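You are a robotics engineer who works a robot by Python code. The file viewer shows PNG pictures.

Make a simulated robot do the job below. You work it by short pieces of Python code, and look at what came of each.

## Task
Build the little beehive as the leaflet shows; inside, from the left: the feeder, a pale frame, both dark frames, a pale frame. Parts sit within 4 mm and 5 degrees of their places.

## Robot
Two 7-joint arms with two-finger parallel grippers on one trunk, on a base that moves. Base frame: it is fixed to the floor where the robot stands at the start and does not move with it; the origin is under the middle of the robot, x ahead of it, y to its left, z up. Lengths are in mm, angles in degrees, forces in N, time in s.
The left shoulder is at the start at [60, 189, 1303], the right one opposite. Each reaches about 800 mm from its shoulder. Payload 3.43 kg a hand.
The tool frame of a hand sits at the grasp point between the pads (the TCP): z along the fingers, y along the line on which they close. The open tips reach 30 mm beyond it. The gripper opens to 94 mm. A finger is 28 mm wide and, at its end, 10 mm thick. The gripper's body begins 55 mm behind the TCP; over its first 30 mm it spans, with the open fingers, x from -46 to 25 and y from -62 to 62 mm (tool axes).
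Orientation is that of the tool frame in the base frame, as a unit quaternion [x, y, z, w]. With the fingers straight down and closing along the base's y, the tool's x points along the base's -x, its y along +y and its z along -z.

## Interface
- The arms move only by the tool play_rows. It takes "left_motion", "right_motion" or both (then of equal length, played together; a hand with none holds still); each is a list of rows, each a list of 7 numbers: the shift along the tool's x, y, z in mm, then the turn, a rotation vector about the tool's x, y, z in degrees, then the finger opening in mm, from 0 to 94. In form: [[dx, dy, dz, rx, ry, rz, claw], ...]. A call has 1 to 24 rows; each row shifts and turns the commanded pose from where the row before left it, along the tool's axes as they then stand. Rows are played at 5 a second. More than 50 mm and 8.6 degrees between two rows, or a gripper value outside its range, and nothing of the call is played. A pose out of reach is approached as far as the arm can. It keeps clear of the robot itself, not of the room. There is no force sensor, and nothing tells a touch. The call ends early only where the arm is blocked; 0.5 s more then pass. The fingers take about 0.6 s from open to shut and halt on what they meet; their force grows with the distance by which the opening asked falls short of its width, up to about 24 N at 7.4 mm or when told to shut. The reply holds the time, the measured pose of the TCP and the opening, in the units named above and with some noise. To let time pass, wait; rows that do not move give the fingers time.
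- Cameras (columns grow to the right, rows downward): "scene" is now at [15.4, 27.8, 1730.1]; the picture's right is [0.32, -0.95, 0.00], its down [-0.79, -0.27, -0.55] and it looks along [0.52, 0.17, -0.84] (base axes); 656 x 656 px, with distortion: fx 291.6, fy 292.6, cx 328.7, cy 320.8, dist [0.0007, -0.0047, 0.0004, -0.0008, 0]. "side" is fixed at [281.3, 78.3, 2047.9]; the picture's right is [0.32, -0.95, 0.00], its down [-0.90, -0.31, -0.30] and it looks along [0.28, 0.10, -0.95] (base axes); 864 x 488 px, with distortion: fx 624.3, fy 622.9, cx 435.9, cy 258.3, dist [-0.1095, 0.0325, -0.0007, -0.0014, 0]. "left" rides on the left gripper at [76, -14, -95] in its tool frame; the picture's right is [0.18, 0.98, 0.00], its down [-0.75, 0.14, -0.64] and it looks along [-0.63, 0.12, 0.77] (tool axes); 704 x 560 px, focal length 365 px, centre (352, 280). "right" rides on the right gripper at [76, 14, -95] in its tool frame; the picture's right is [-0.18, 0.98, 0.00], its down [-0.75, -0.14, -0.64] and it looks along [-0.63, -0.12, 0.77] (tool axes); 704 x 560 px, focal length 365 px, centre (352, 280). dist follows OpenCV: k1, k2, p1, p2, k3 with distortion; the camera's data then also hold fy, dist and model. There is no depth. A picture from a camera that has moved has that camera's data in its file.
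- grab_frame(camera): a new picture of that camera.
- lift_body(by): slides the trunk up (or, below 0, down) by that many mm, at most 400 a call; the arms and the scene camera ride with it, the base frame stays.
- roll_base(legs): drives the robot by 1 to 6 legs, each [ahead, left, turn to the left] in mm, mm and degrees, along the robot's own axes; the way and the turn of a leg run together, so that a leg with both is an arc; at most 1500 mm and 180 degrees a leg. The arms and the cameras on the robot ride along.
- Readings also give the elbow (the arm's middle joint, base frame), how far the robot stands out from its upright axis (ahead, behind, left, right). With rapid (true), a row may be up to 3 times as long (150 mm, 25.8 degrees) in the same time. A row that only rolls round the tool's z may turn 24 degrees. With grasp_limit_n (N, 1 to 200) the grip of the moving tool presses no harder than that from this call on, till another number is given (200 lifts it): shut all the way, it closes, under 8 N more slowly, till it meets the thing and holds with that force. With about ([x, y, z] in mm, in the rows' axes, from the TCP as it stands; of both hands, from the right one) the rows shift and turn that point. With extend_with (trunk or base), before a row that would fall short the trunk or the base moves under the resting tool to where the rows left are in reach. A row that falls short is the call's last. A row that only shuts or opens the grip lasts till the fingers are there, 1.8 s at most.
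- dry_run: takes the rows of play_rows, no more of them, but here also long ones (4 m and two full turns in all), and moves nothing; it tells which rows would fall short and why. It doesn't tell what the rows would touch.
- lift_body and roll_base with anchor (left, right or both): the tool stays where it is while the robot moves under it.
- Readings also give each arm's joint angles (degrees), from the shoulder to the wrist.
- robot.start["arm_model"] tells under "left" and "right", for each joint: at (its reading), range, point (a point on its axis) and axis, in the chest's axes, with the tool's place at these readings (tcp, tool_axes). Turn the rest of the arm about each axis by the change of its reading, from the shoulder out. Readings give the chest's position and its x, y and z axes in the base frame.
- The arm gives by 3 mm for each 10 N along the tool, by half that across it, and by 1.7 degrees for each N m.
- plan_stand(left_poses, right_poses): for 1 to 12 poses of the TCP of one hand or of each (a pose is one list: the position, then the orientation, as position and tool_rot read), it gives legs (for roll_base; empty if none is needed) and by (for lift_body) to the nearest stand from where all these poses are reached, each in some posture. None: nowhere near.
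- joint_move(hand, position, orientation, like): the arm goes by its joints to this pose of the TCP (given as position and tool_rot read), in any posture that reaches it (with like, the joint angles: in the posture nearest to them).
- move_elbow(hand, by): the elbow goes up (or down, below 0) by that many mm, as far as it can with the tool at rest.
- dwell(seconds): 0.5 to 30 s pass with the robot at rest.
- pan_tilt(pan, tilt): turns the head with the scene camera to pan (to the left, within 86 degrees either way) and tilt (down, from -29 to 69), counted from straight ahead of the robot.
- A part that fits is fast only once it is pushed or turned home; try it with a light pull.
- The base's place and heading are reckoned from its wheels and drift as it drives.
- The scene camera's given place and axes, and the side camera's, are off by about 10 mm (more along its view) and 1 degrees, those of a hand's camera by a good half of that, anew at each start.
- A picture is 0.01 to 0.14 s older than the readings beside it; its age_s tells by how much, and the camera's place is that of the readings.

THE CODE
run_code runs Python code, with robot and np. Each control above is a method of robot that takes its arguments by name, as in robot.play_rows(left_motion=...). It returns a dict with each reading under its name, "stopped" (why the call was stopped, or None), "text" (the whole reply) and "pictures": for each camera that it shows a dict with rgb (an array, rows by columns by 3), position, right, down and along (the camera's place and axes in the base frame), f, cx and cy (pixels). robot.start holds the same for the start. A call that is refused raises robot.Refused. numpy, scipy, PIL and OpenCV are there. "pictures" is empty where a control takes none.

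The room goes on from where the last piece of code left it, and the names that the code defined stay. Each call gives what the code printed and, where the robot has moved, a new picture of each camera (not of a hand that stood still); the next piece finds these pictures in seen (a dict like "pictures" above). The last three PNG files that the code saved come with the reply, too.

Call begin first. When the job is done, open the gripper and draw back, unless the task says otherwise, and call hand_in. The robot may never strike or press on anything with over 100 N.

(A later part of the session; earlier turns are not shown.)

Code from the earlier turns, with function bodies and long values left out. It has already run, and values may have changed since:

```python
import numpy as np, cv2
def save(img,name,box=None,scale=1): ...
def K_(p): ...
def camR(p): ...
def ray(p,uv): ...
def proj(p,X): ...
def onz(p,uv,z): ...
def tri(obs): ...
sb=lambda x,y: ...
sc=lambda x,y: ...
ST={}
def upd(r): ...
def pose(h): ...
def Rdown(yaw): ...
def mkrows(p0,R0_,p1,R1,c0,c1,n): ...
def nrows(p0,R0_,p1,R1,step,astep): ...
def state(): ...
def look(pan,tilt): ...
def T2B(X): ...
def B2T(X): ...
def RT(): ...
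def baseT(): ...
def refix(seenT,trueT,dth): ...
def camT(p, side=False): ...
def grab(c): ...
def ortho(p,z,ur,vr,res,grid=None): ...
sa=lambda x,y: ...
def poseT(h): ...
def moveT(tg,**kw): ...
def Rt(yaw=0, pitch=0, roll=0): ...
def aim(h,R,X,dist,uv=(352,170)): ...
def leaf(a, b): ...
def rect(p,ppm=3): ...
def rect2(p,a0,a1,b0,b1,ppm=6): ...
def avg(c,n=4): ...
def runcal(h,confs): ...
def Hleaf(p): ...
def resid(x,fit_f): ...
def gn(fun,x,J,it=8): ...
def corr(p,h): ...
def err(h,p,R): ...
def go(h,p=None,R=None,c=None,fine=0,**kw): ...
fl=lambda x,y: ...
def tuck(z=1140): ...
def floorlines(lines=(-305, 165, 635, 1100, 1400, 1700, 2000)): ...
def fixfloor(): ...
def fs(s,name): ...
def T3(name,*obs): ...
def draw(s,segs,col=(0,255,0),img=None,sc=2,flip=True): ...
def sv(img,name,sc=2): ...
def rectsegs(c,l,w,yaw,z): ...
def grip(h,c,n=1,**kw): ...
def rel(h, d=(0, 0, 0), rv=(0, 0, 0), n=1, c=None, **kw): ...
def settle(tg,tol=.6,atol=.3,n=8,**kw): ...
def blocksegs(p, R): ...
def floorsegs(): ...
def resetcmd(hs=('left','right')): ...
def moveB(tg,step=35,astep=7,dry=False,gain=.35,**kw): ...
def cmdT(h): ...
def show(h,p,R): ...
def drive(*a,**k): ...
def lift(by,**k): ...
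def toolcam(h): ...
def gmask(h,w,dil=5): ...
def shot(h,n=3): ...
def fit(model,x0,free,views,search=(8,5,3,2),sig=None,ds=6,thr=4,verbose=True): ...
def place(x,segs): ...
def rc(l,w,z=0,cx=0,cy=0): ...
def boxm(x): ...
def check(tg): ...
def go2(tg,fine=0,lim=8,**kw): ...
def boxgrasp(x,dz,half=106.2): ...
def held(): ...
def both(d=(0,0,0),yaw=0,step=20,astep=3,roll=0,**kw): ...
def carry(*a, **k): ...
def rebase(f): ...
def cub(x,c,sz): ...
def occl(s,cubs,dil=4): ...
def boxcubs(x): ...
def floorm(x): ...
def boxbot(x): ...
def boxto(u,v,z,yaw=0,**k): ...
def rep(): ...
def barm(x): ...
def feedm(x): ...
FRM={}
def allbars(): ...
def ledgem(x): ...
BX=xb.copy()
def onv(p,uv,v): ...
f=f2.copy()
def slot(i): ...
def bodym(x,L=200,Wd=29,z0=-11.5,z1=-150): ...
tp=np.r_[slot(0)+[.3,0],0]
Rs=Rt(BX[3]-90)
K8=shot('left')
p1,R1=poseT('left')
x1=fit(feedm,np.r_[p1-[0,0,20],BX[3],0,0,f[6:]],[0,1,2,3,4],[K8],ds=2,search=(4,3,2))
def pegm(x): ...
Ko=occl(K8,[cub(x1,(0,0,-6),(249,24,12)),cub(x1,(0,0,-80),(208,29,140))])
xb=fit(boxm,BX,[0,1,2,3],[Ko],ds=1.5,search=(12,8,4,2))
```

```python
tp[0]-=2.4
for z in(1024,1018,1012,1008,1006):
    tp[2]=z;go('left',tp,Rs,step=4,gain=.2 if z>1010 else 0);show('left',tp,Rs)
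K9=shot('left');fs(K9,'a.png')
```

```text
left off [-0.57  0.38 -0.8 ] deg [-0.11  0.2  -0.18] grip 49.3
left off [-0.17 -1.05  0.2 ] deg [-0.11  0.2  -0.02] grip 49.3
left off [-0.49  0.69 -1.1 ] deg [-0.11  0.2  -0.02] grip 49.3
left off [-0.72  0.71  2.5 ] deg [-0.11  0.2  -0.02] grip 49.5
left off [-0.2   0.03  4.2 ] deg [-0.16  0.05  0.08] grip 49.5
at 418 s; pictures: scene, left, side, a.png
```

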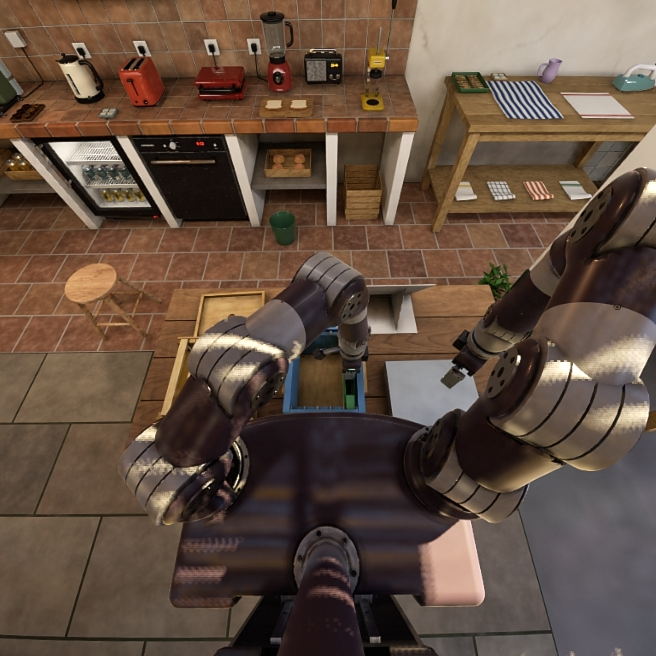

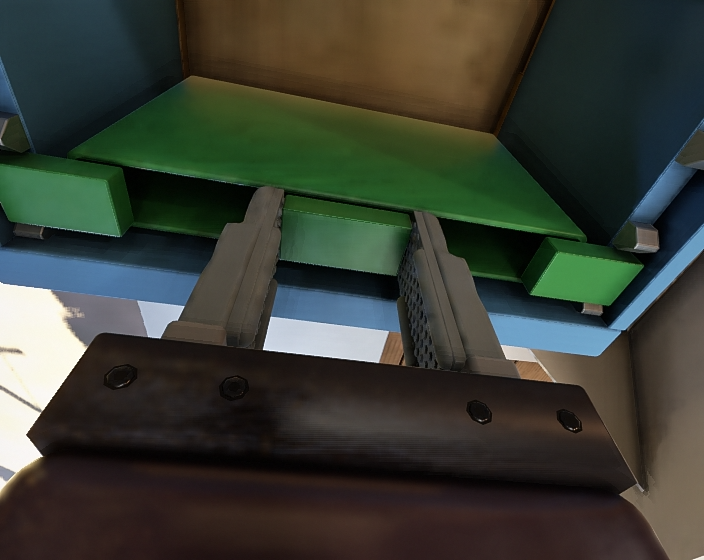

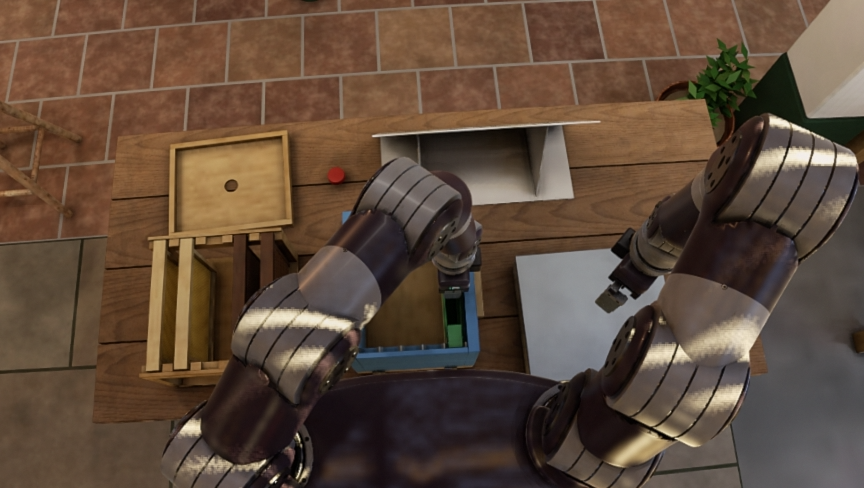

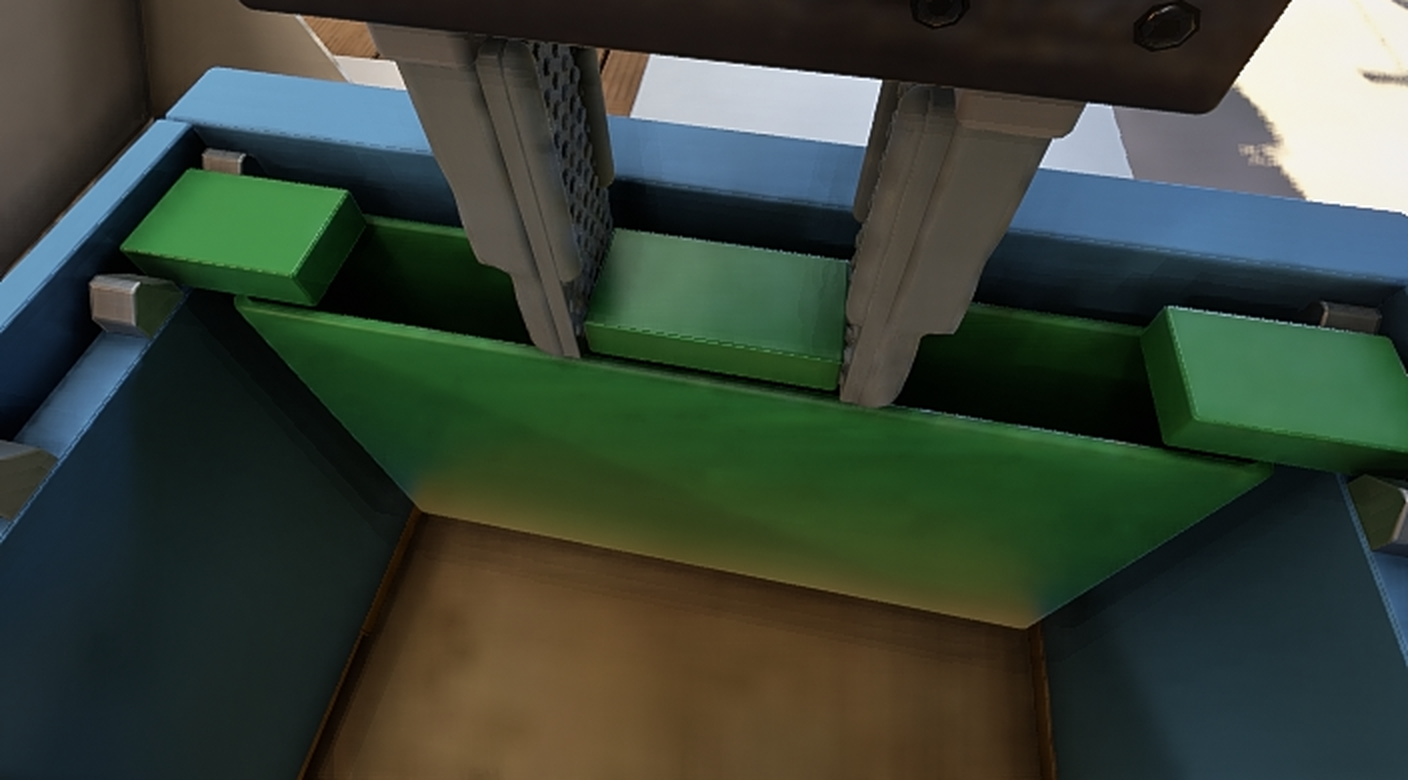

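```python
tp[2]=1009.5;go('left',tp,Rs,gain=0)
grip('left',64,2)
tp[2]=1060;go('left',tp,Rs,step=15)
K9=shot('left');
go('left',[560,0,1150],Rt(-45),c=94)
go('left',[520,-30,1170],Rt(0,-10));B2=shot('left')
xb=fit(boxm,BX,[0,1,2,3],[B2],ds=3,search=(3,2,2))
x1=fit(feedm,np.r_[slot(0),988,BX[3],0,0,f[6:]],[0,1,2,3],[B2],ds=2,search=(4,3,2))
fs(K9,'a.png');sv(draw(B2,feedm(x1)),'b.png');save(ortho(B2,989,(430,740),(-130,130),.3,20),'c.png')
```

```text
grip [63.4]
fit [582.95   0.64 992.25   0.04   0.     0.   272.59 232.05 256.26 193.28] n 368 inl 357 med 0.25
fit [581.7  -74.34 990.42  -0.05   0.     0.   249.    23.6   49.34  39.5 ] n 186 inl 184 med 0.24
at 424 s; pictures: scene, left, side, a.png, b.png, c.png
```

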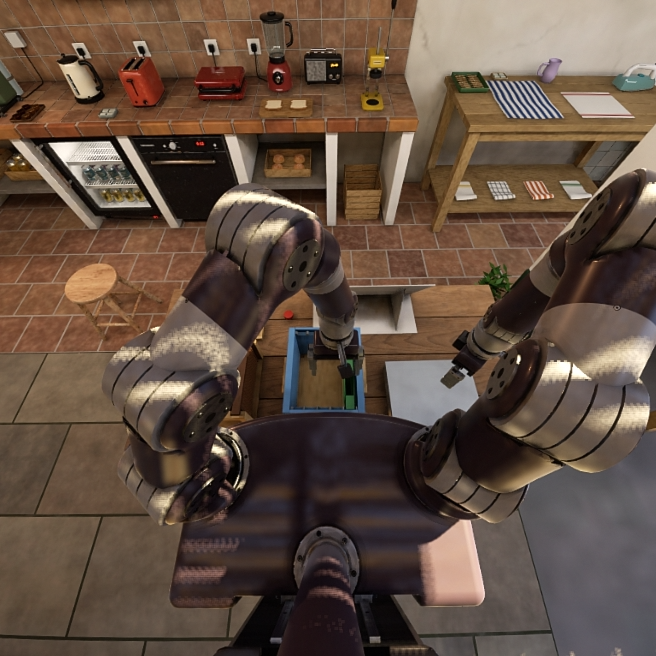

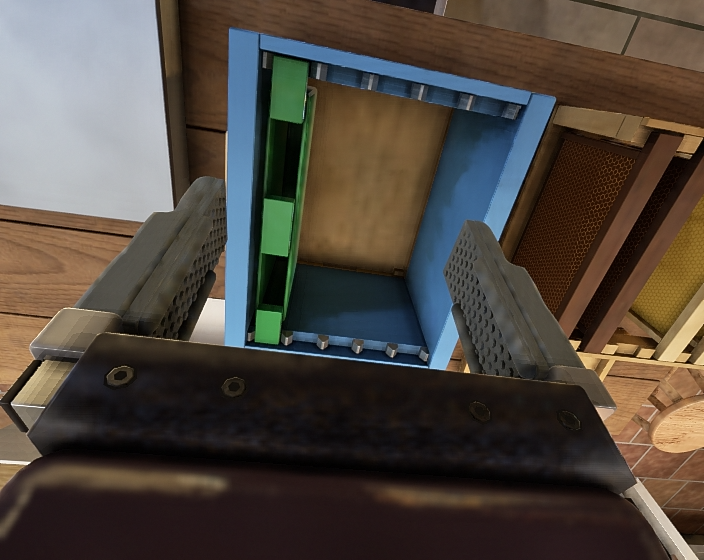

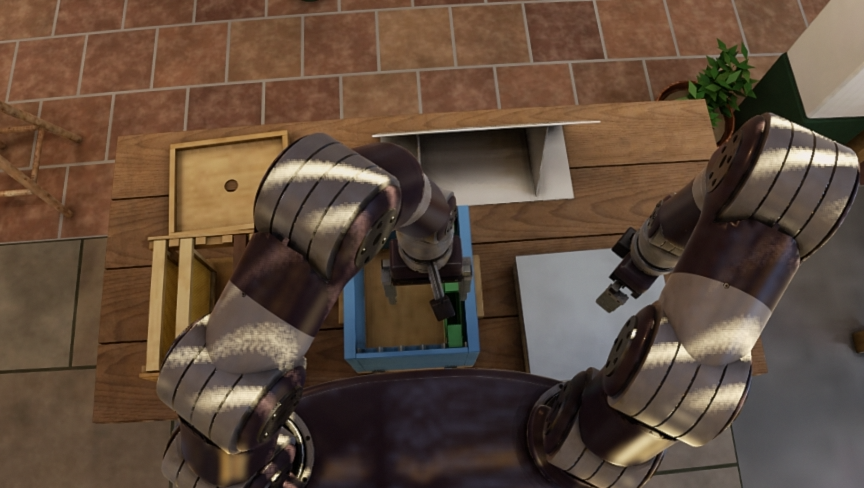

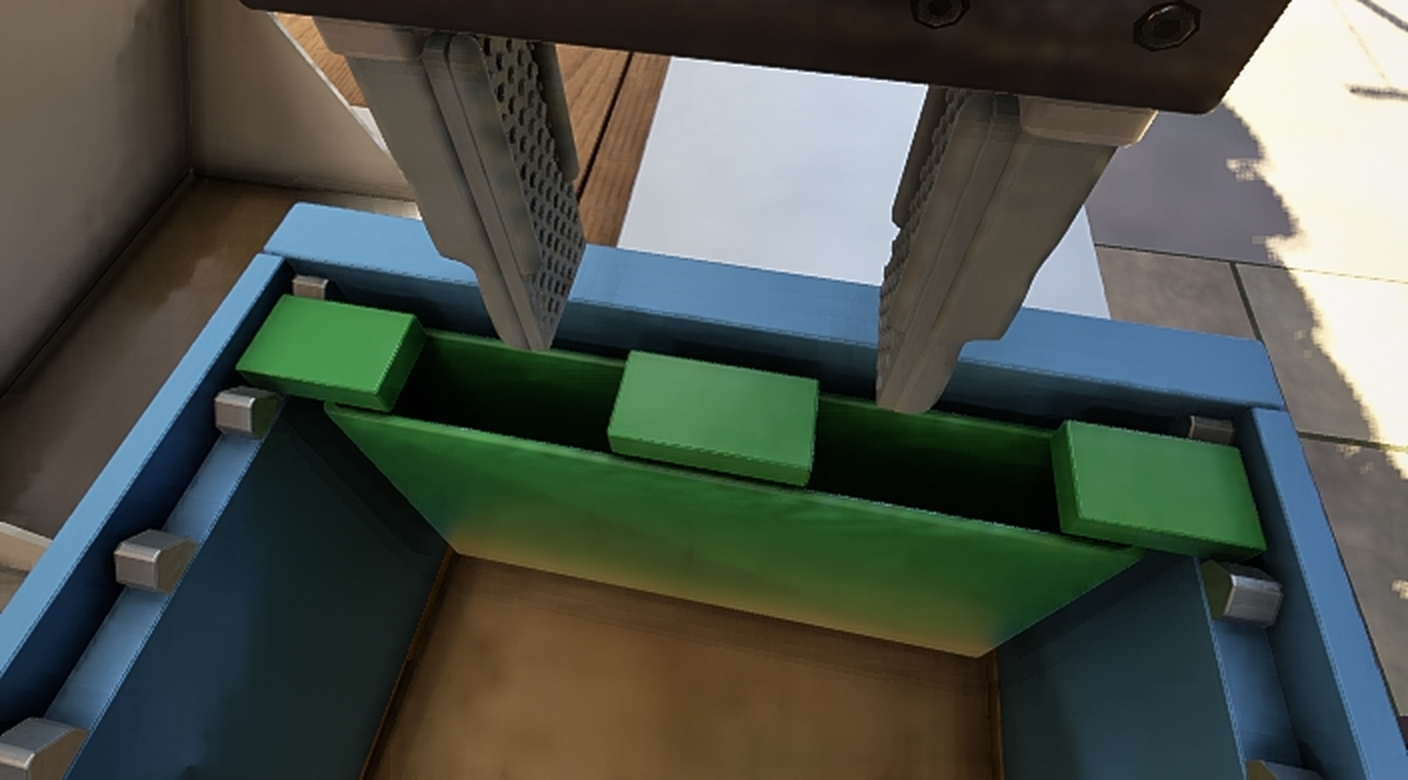

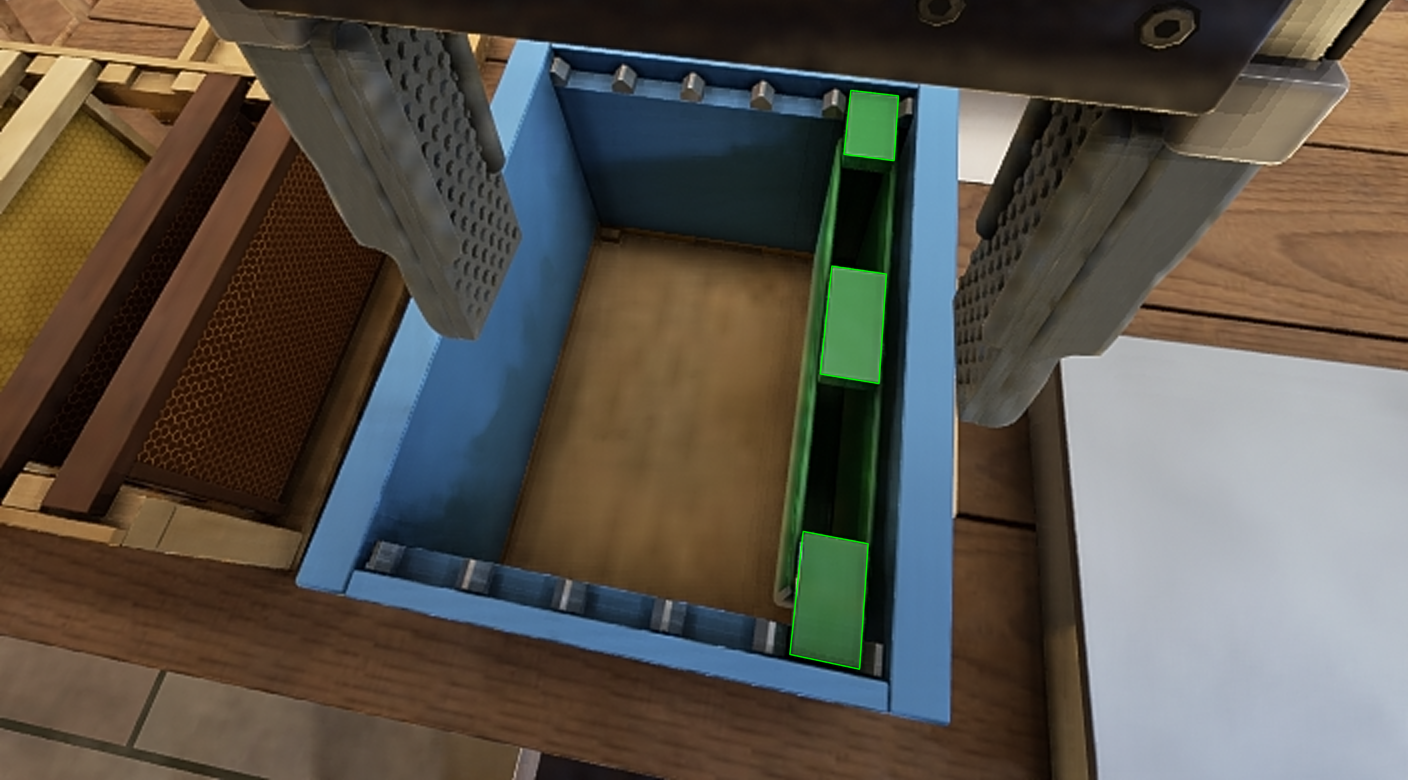

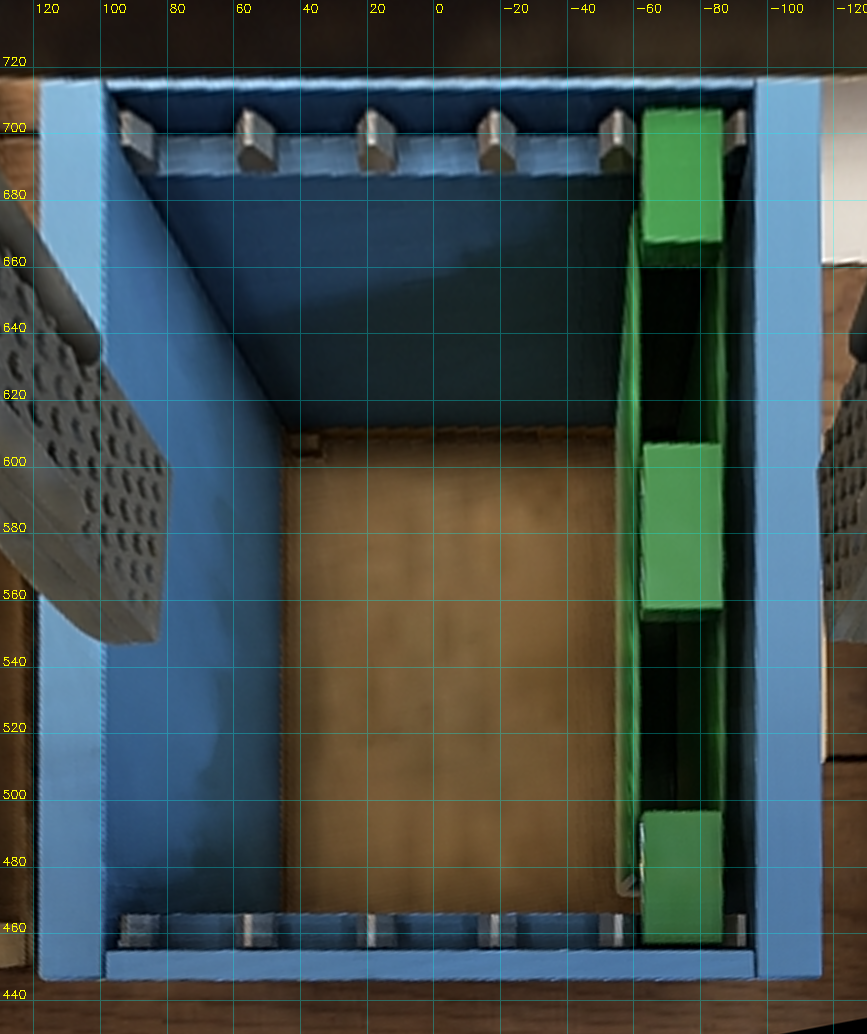

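```python
xk=fit(boxm,np.r_[581,.8,993,0,0,0,BX[6:]],[0,1,2,3],[K9],ds=2,search=(4,3,2))
fk=fit(feedm,np.r_[581,-74,990,0,0,0,f[6:]],[0,1,2,3],[K9],ds=2,search=(4,3,2))
def ledge2(x): return place(x,[((sg*x[6],a,-x[7]),(sg*x[6],a+16,-x[7])) for sg in(1,-1) for a in np.array([-1,0,1,2])*37.3-8])
fit(ledge2,np.r_[xk[:6],116.6,16],[7],[K9],ds=1,search=(6,3,2),thr=2)
def lugb(x): return place(x,[((a,11.8,-x[6]),(b,11.8,-x[6])) for a,b in[(86,108),(-108,-86),(-24,24)]])
xl=fit(lugb,np.r_[fk[:6],11],[6],[K9],ds=1,search=(3,2),thr=2)
im=np.clip((K9['rgb'][::-1,::-1]/255.)**.6*255,0,255).astype(np.uint8)
save(im,'a.png',(70,280,230,420),7);save(im,'b.png',(510,360,670,510),7)
```

```text
fit [581.52   1.06 994.79  -0.08   0.     0.   272.59 232.05 256.26 193.28] n 340 inl 333 med 0.27
fit [581.57 -73.92 991.38  -0.08   0.     0.   249.    23.6   49.34  39.5 ] n 190 inl 184 med 0.02
fit [581.52   1.06 994.79  -0.08   0.     0.   116.6   18.51] n 45 inl 45 med 0.03
fit [581.57 -73.92 991.38  -0.08   0.     0.    10.98] n 90 inl 90 med 0.02
at 424 s; pictures: a.png, b.png
```

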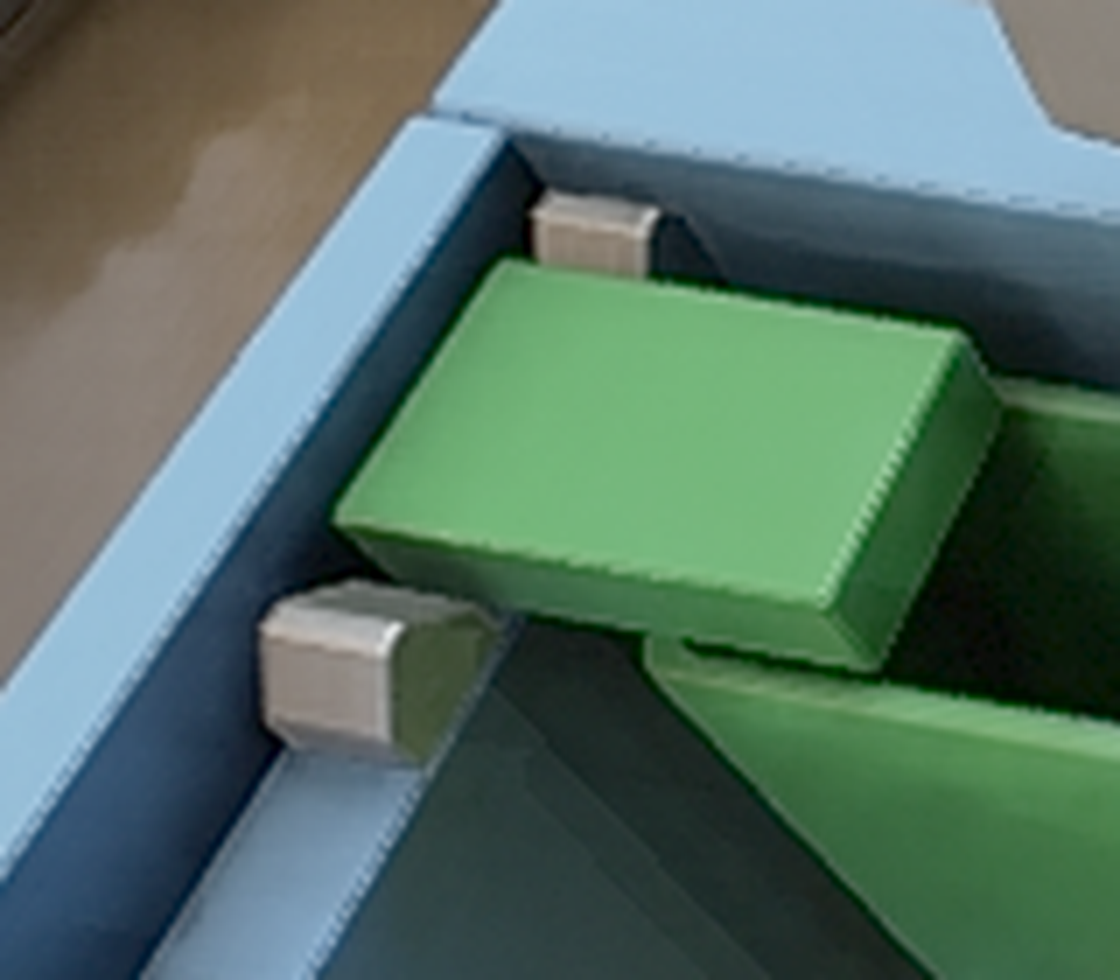

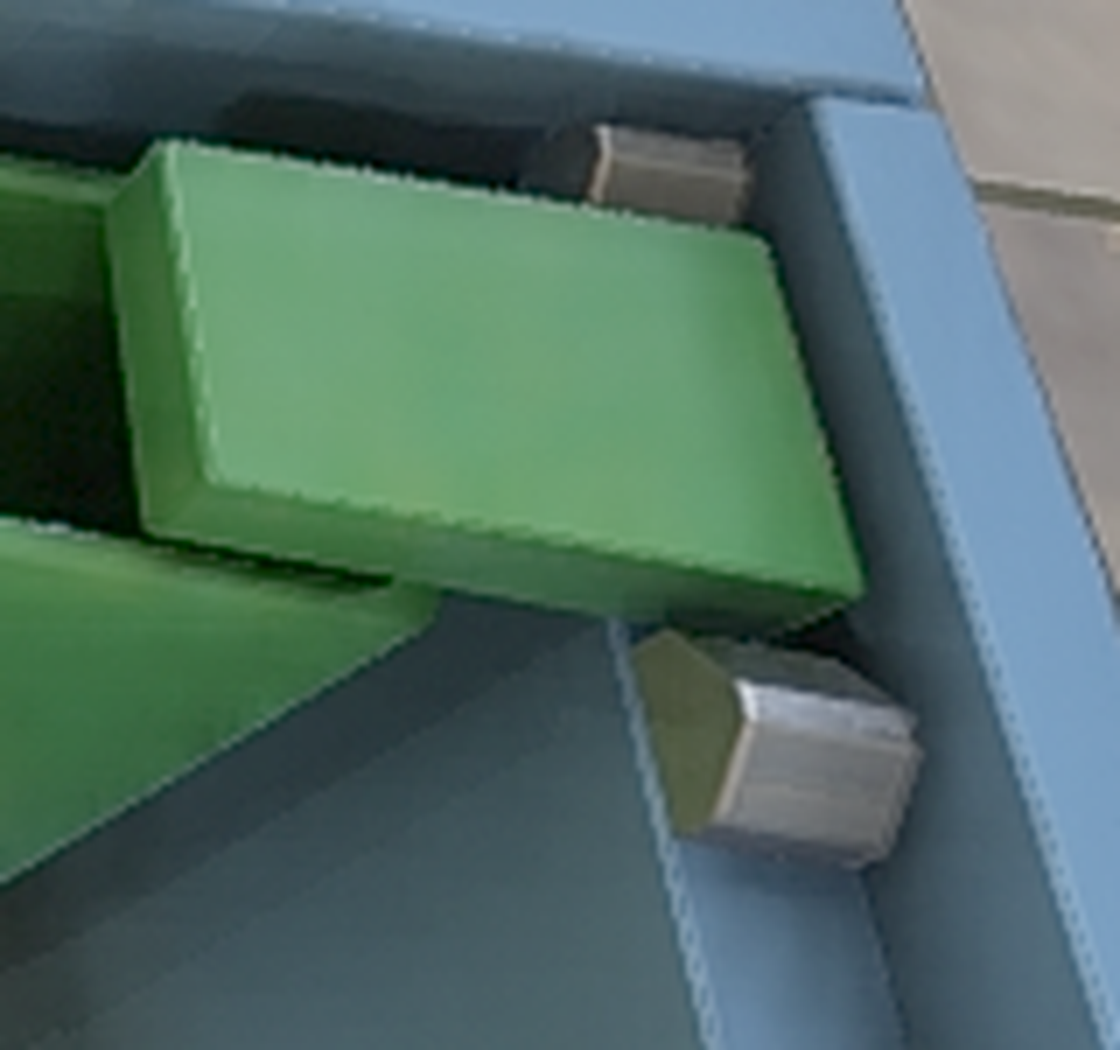

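```python
BX[:4]=[582.2,.8,993.5,-.08]
go('left',[520,300,1150],Rt(0,-8));K1=shot('left')
for k in('d1','d2','p2','p1'): FRM[k]=fit(barm,FRM[k],[0,1,3],[K1],ds=3,search=(3,2,1.5))
def observe(v):
    Rr=Rt(90,30);p=aim('right',Rr,[583,v,1000],335,(352,190));go('right',p,Rr,c=0);return p
go('right',[560,-300,1170],Rt(70,10),c=0);print(observe(-10))
def hover(k):
    x=FRM[k];R=Rt(x[3])
    go('left',[x[0]+1,x[1],1070],R,c=40)
    go('left',[x[0]+1,x[1],995],R,fine=1)
    s=shot('left');x2=fit(barm,x,[1,3],[s],ds=2,search=(5,3,2));sv(draw(s,barm(x2)),'a.png');return x2
xd=hover('d2');state()
```

```text
fit [579.03 316.09 943.2    0.78   0.     0.   249.    23.6 ] n 177 inl 160 med 0.22
fit [579.79 264.09 943.2    0.8    0.     0.   249.    23.6 ] n 180 inl 177 med 0.26
fit [577.17 419.61 943.2    0.78   0.     0.   249.    23.6 ] n 146 inl 146 med 0.03
fit [576.56 471.44 943.2    0.79   0.     0.   249.    23.6 ] n 82 inl 82 med 0.01
[ 570.8  -173.24 1143.73]
fit [579.79 263.86 943.2    0.62   0.     0.   249.    23.6 ] n 181 inl 173 med 0.25
left B [541.1 362.4 994. ] T [581.56 263.3  994.  ] grip 40.2 j [15.9, 57.9, 28.7, 98.9, 0.2, -5.4, -15.6]
right B [ 763.1  -14.5 1143.4] T [ 568.41 -173.92 1143.4 ] grip 0.1 j [16.0, 11.0, 63.5, 92.7, 56.5, 35.4, -158.7]
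base [388.9, -55.8, 32.9] T [229.82  -9.34] out [428.0, 260.0, 328.0, 325.0] trunk [-983.0, 7.0] t 433.0
at 433 s; pictures: scene, right, left, side, a.png
```

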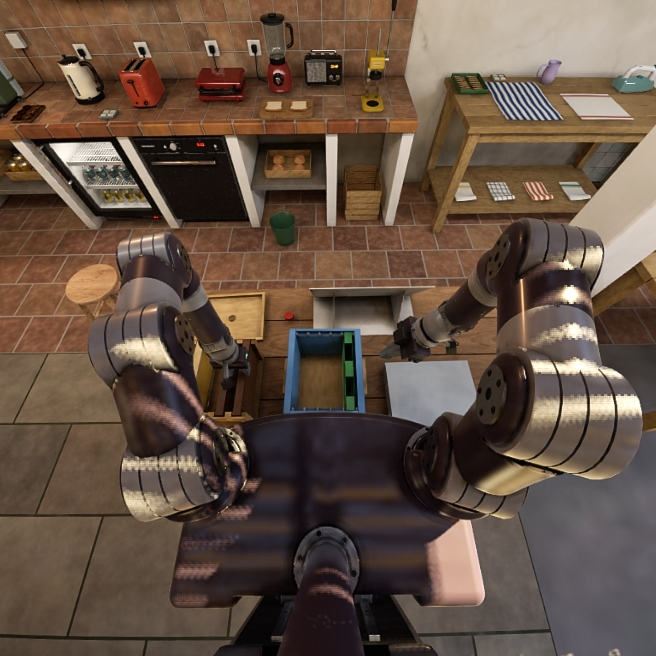

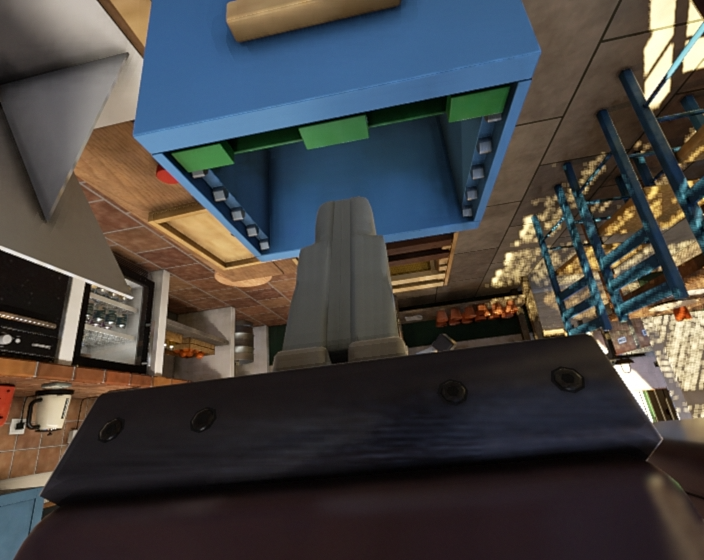

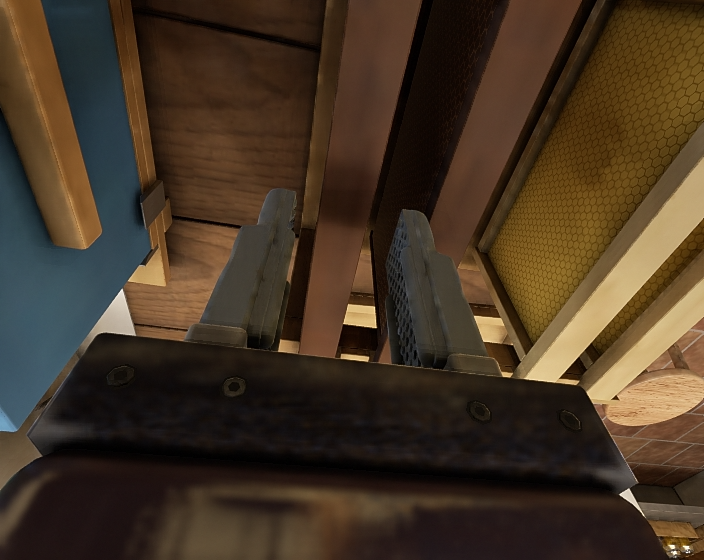

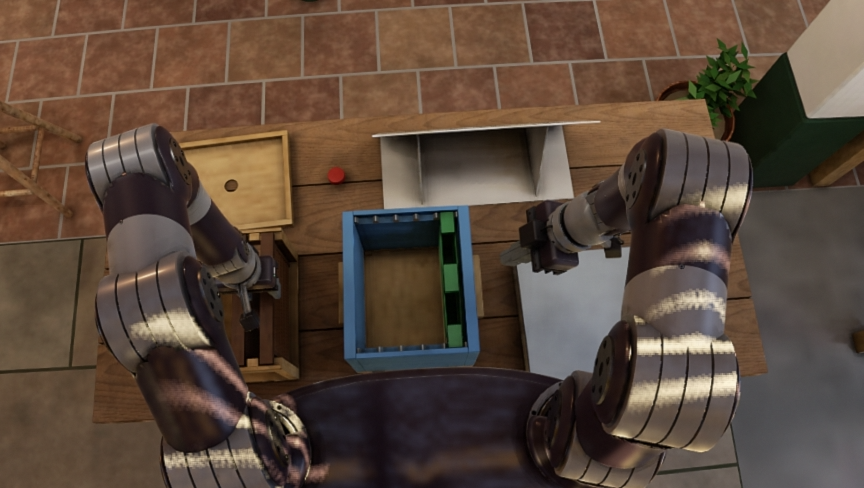

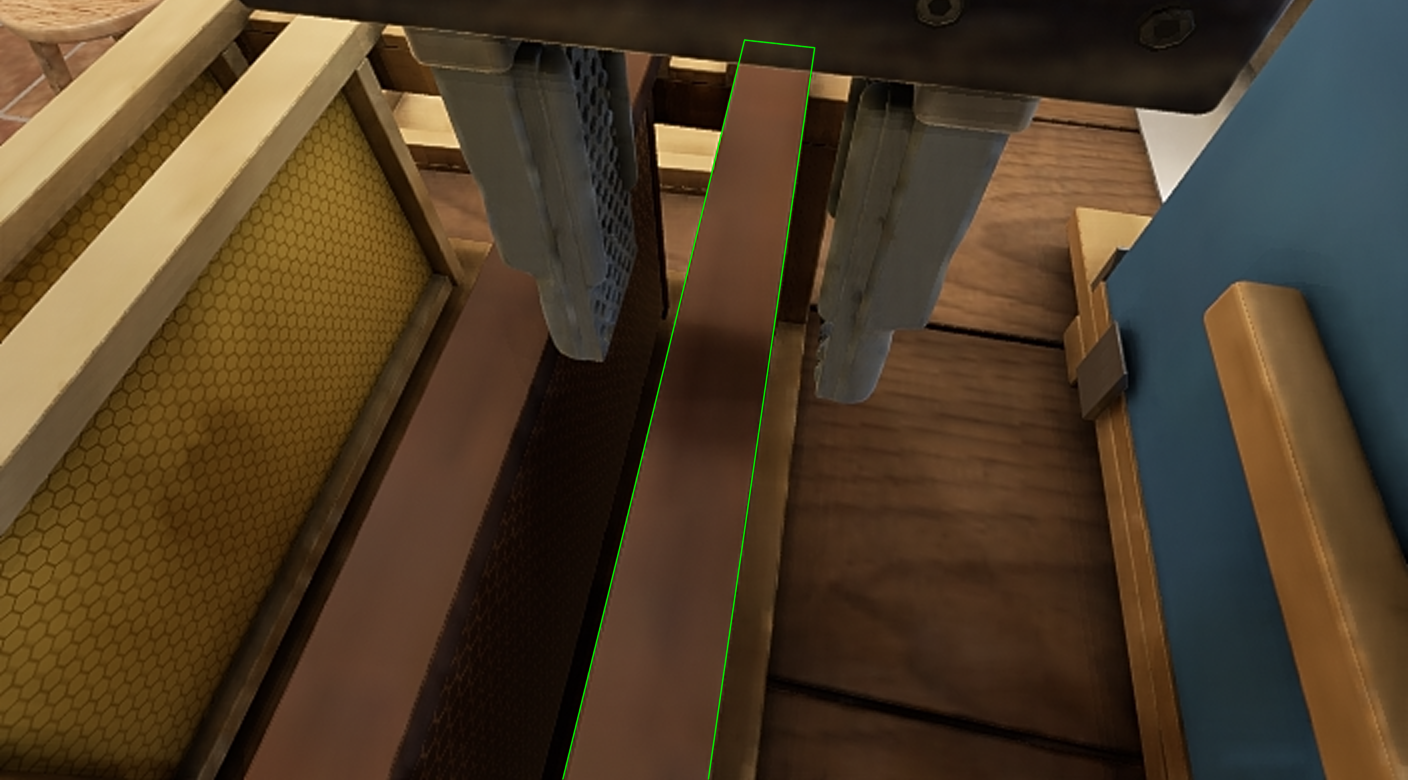

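```python
def take(x,depth=10):
    R=Rt(x[3]);p=np.array([x[0]+1,x[1],943.5+30-depth])
    go('left',p,R,fine=2,step=8);show('left',p,R)
    grip('left',0,3)
    if not 21<ST['left_grip_width']<27: raise RuntimeError('grip')
    s0=shot('left');print('gripped at',poseT('left')[0])
    go('left',p+[0,0,25],R,step=6);show('left',p+[0,0,25],R)
    go('left',[p[0],p[1],1200],R,step=20)
    s1=shot('left');print(ST['left_grip_width'])
    return s0,s1
s0,s1=take(xd)
Rs=Rt(BX[3])
go('left',[*slot(2),1200],Rs,step=20)
O1=shot('right');K8=shot('left');p1,R1=poseT('left');show('left',[*slot(2),1200],Rs)
x1=np.r_[p1-[0,0,20],BX[3],0,0,249,23.6]
save(np.hstack([s['rgb'][:400][::-1,::-1] for s in(s0,K8)]),'a.png')
sv(draw(O1,boxm(BX),(255,0,255),draw(O1,barm(x1)+bodym(x1,208,22))),'b.png')
```

```text
left off [ 0.06  0.36 -0.3 ] deg [ 0.08 -0.14  0.26] grip 40.2
grip [23.6]
gripped at [581.61 263.74 963.3 ]
left off [-0.54  0.74 -1.  ] deg [-0.14 -0.08 -0.32] grip 23.6
23.6
left off [-0.62  0.9   0.4 ] deg [-0.03 -0.11  0.38] grip 23.6
at 443 s; pictures: scene, left, side, a.png, b.png
```

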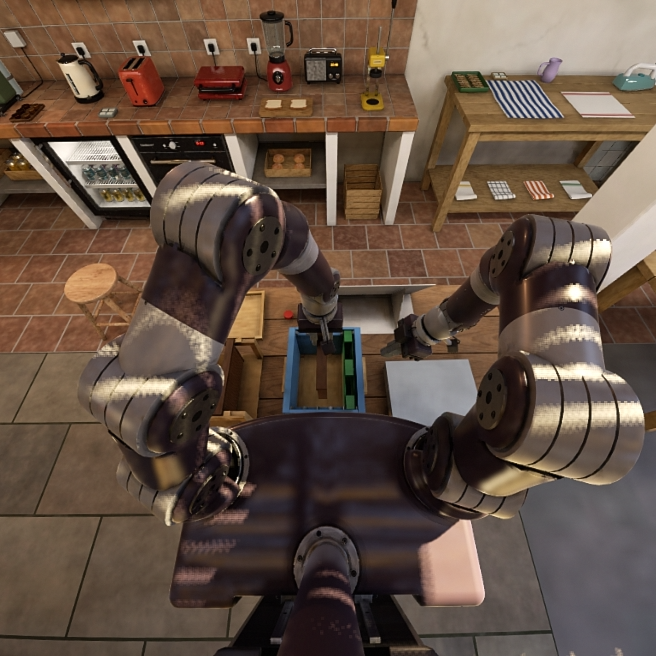

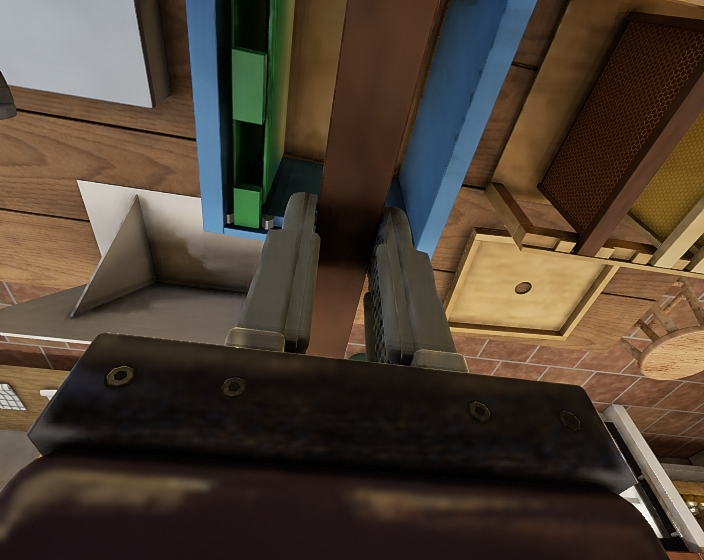

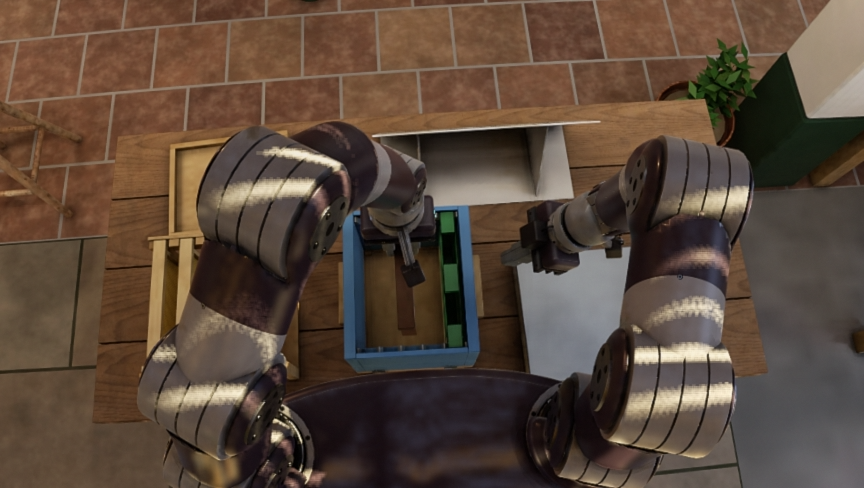

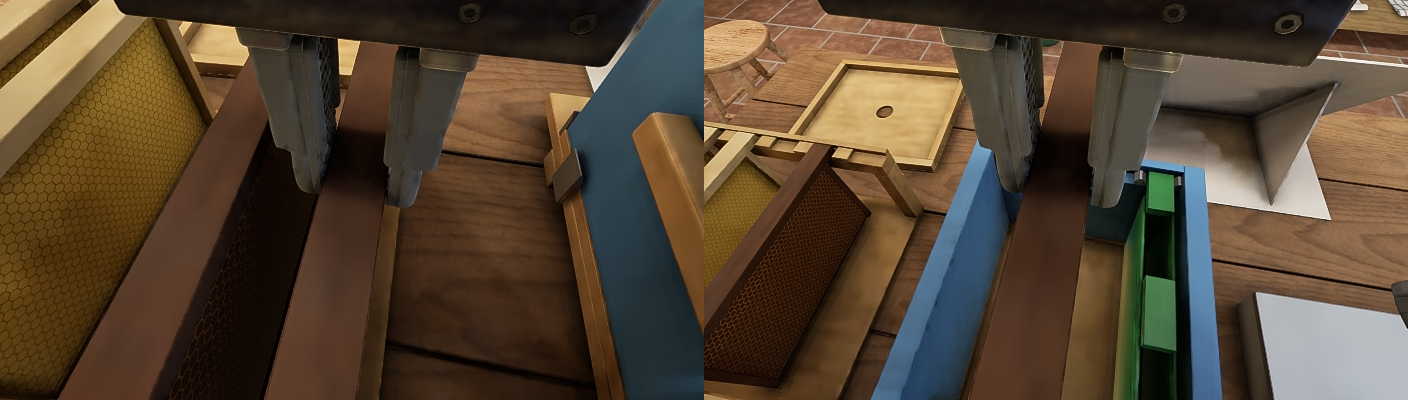

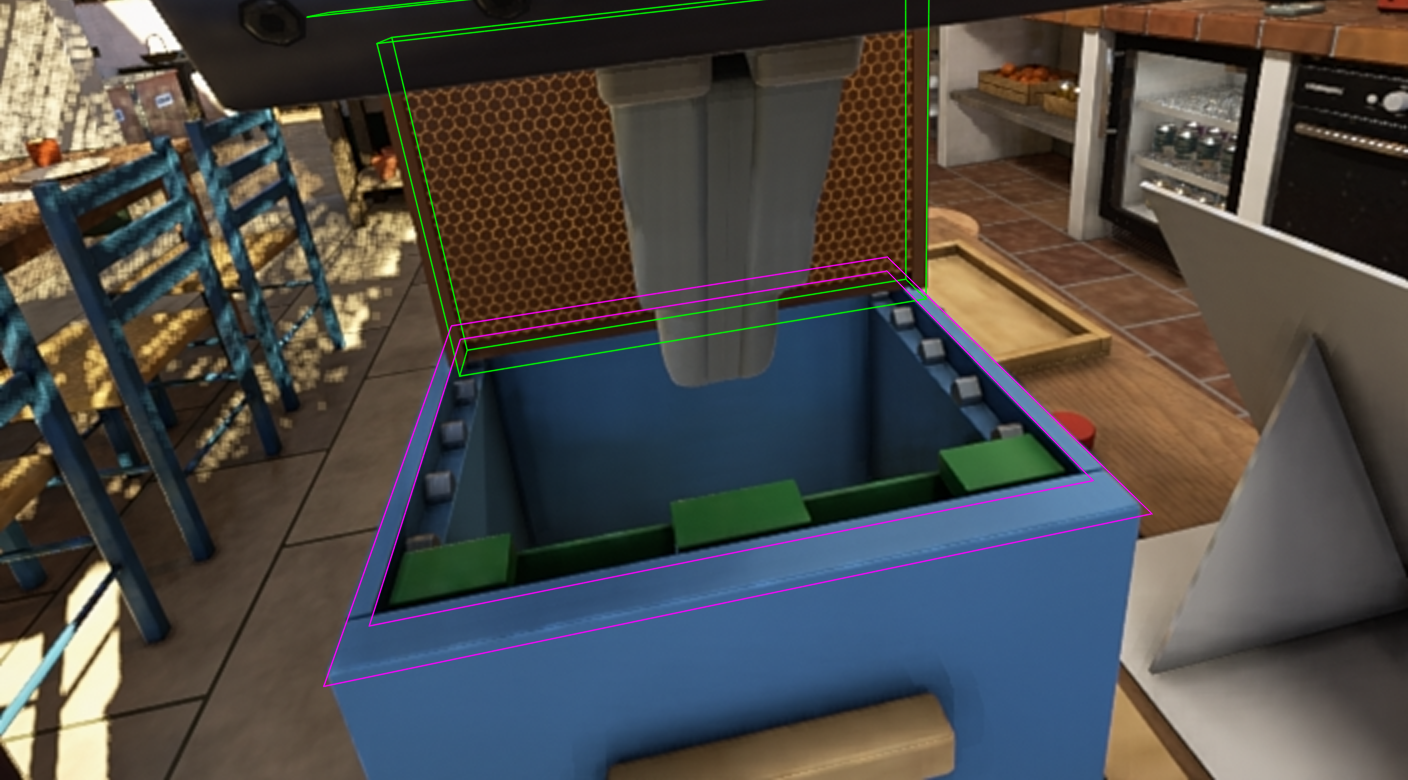

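```python
def measure(i,depth=10,names='ab'):
    O=shot('right');Kl=shot('left');p1,R1=poseT('left')
    xl=np.r_[p1-[0,0,30-depth],BX[3],0,0,249,23.6]
    xl=fit(barm,xl,[1,3],[Kl],ds=2,search=(4,3,2),verbose=False)
    cb=[cub(xl,(0,0,-6),(249,24,12)),cub(xl,(0,0,-80),(212,22,140))]
    bl=fit(boxm,BX,[1,3],[occl(Kl,cb)],ds=2,search=(5,3,2),verbose=False)
    bo=fit(boxm,BX+np.r_[-1.5,2,2,np.zeros(7)],[0,1,2,3],[occl(O,cb,8)],ds=2,search=(6,4,2,2),verbose=False)
    xo=xl.copy();xo[:3]+=bo[:3]-BX[:3]
    Og=occl(O,[cub(xo,(0,0,30),(34,60,80))])
    xo=fit(lambda x:place(x,rc(249,23.6)+[((sg*124.5,-11.8,0),(sg*124.5,-11.8,-11)) for sg in(1,-1)]),xo,[0,2,4],[Og],ds=1.5,search=(6,4,2,2),verbose=False)
    print('left cam: dv %.1f dyaw %.2f | right cam: du %.1f top-rim %.1f pitch %.2f'%(xl[1]-bl[1]-(i-2)*37.3,xl[3]-bl[3],xo[0]-bo[0],xo[2]-bo[2],xo[4]),bo[:4],bl[:4])
    sv(draw(Kl,boxm(bl),(255,0,255),draw(Kl,barm(xl))),names[0]+'.png');sv(draw(O,boxm(bo),(255,0,255),draw(O,barm(xo))),names[1]+'.png')
    return xo[0]-bo[0],xl[1]-bl[1]-(i-2)*37.3
tp=np.r_[slot(2),0]
for z in(1140,1080,1031):
    tp[2]=z;go('left',tp,Rs,step=12);show('left',tp,Rs)
du,dv=measure(2)
```

```text
left off [1.31 0.4  0.7 ] deg [ 0.11 -0.03 -0.09] grip 23.6
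left off [-0.04 -1.   -0.  ] deg [-0.   -0.   -0.09] grip 23.6
left off [ 1.64  0.54 -0.2 ] deg [-0.   -0.   -0.09] grip 23.6
left cam: dv 1.1 dyaw 0.43 | right cam: du -0.5 top-rim 16.5 pitch 0.22 [581.88   4.16 993.75  -0.16] [582.2   -0.48 993.5   -0.41]
at 448 s; pictures: scene, left, side, a.png, b.png
```

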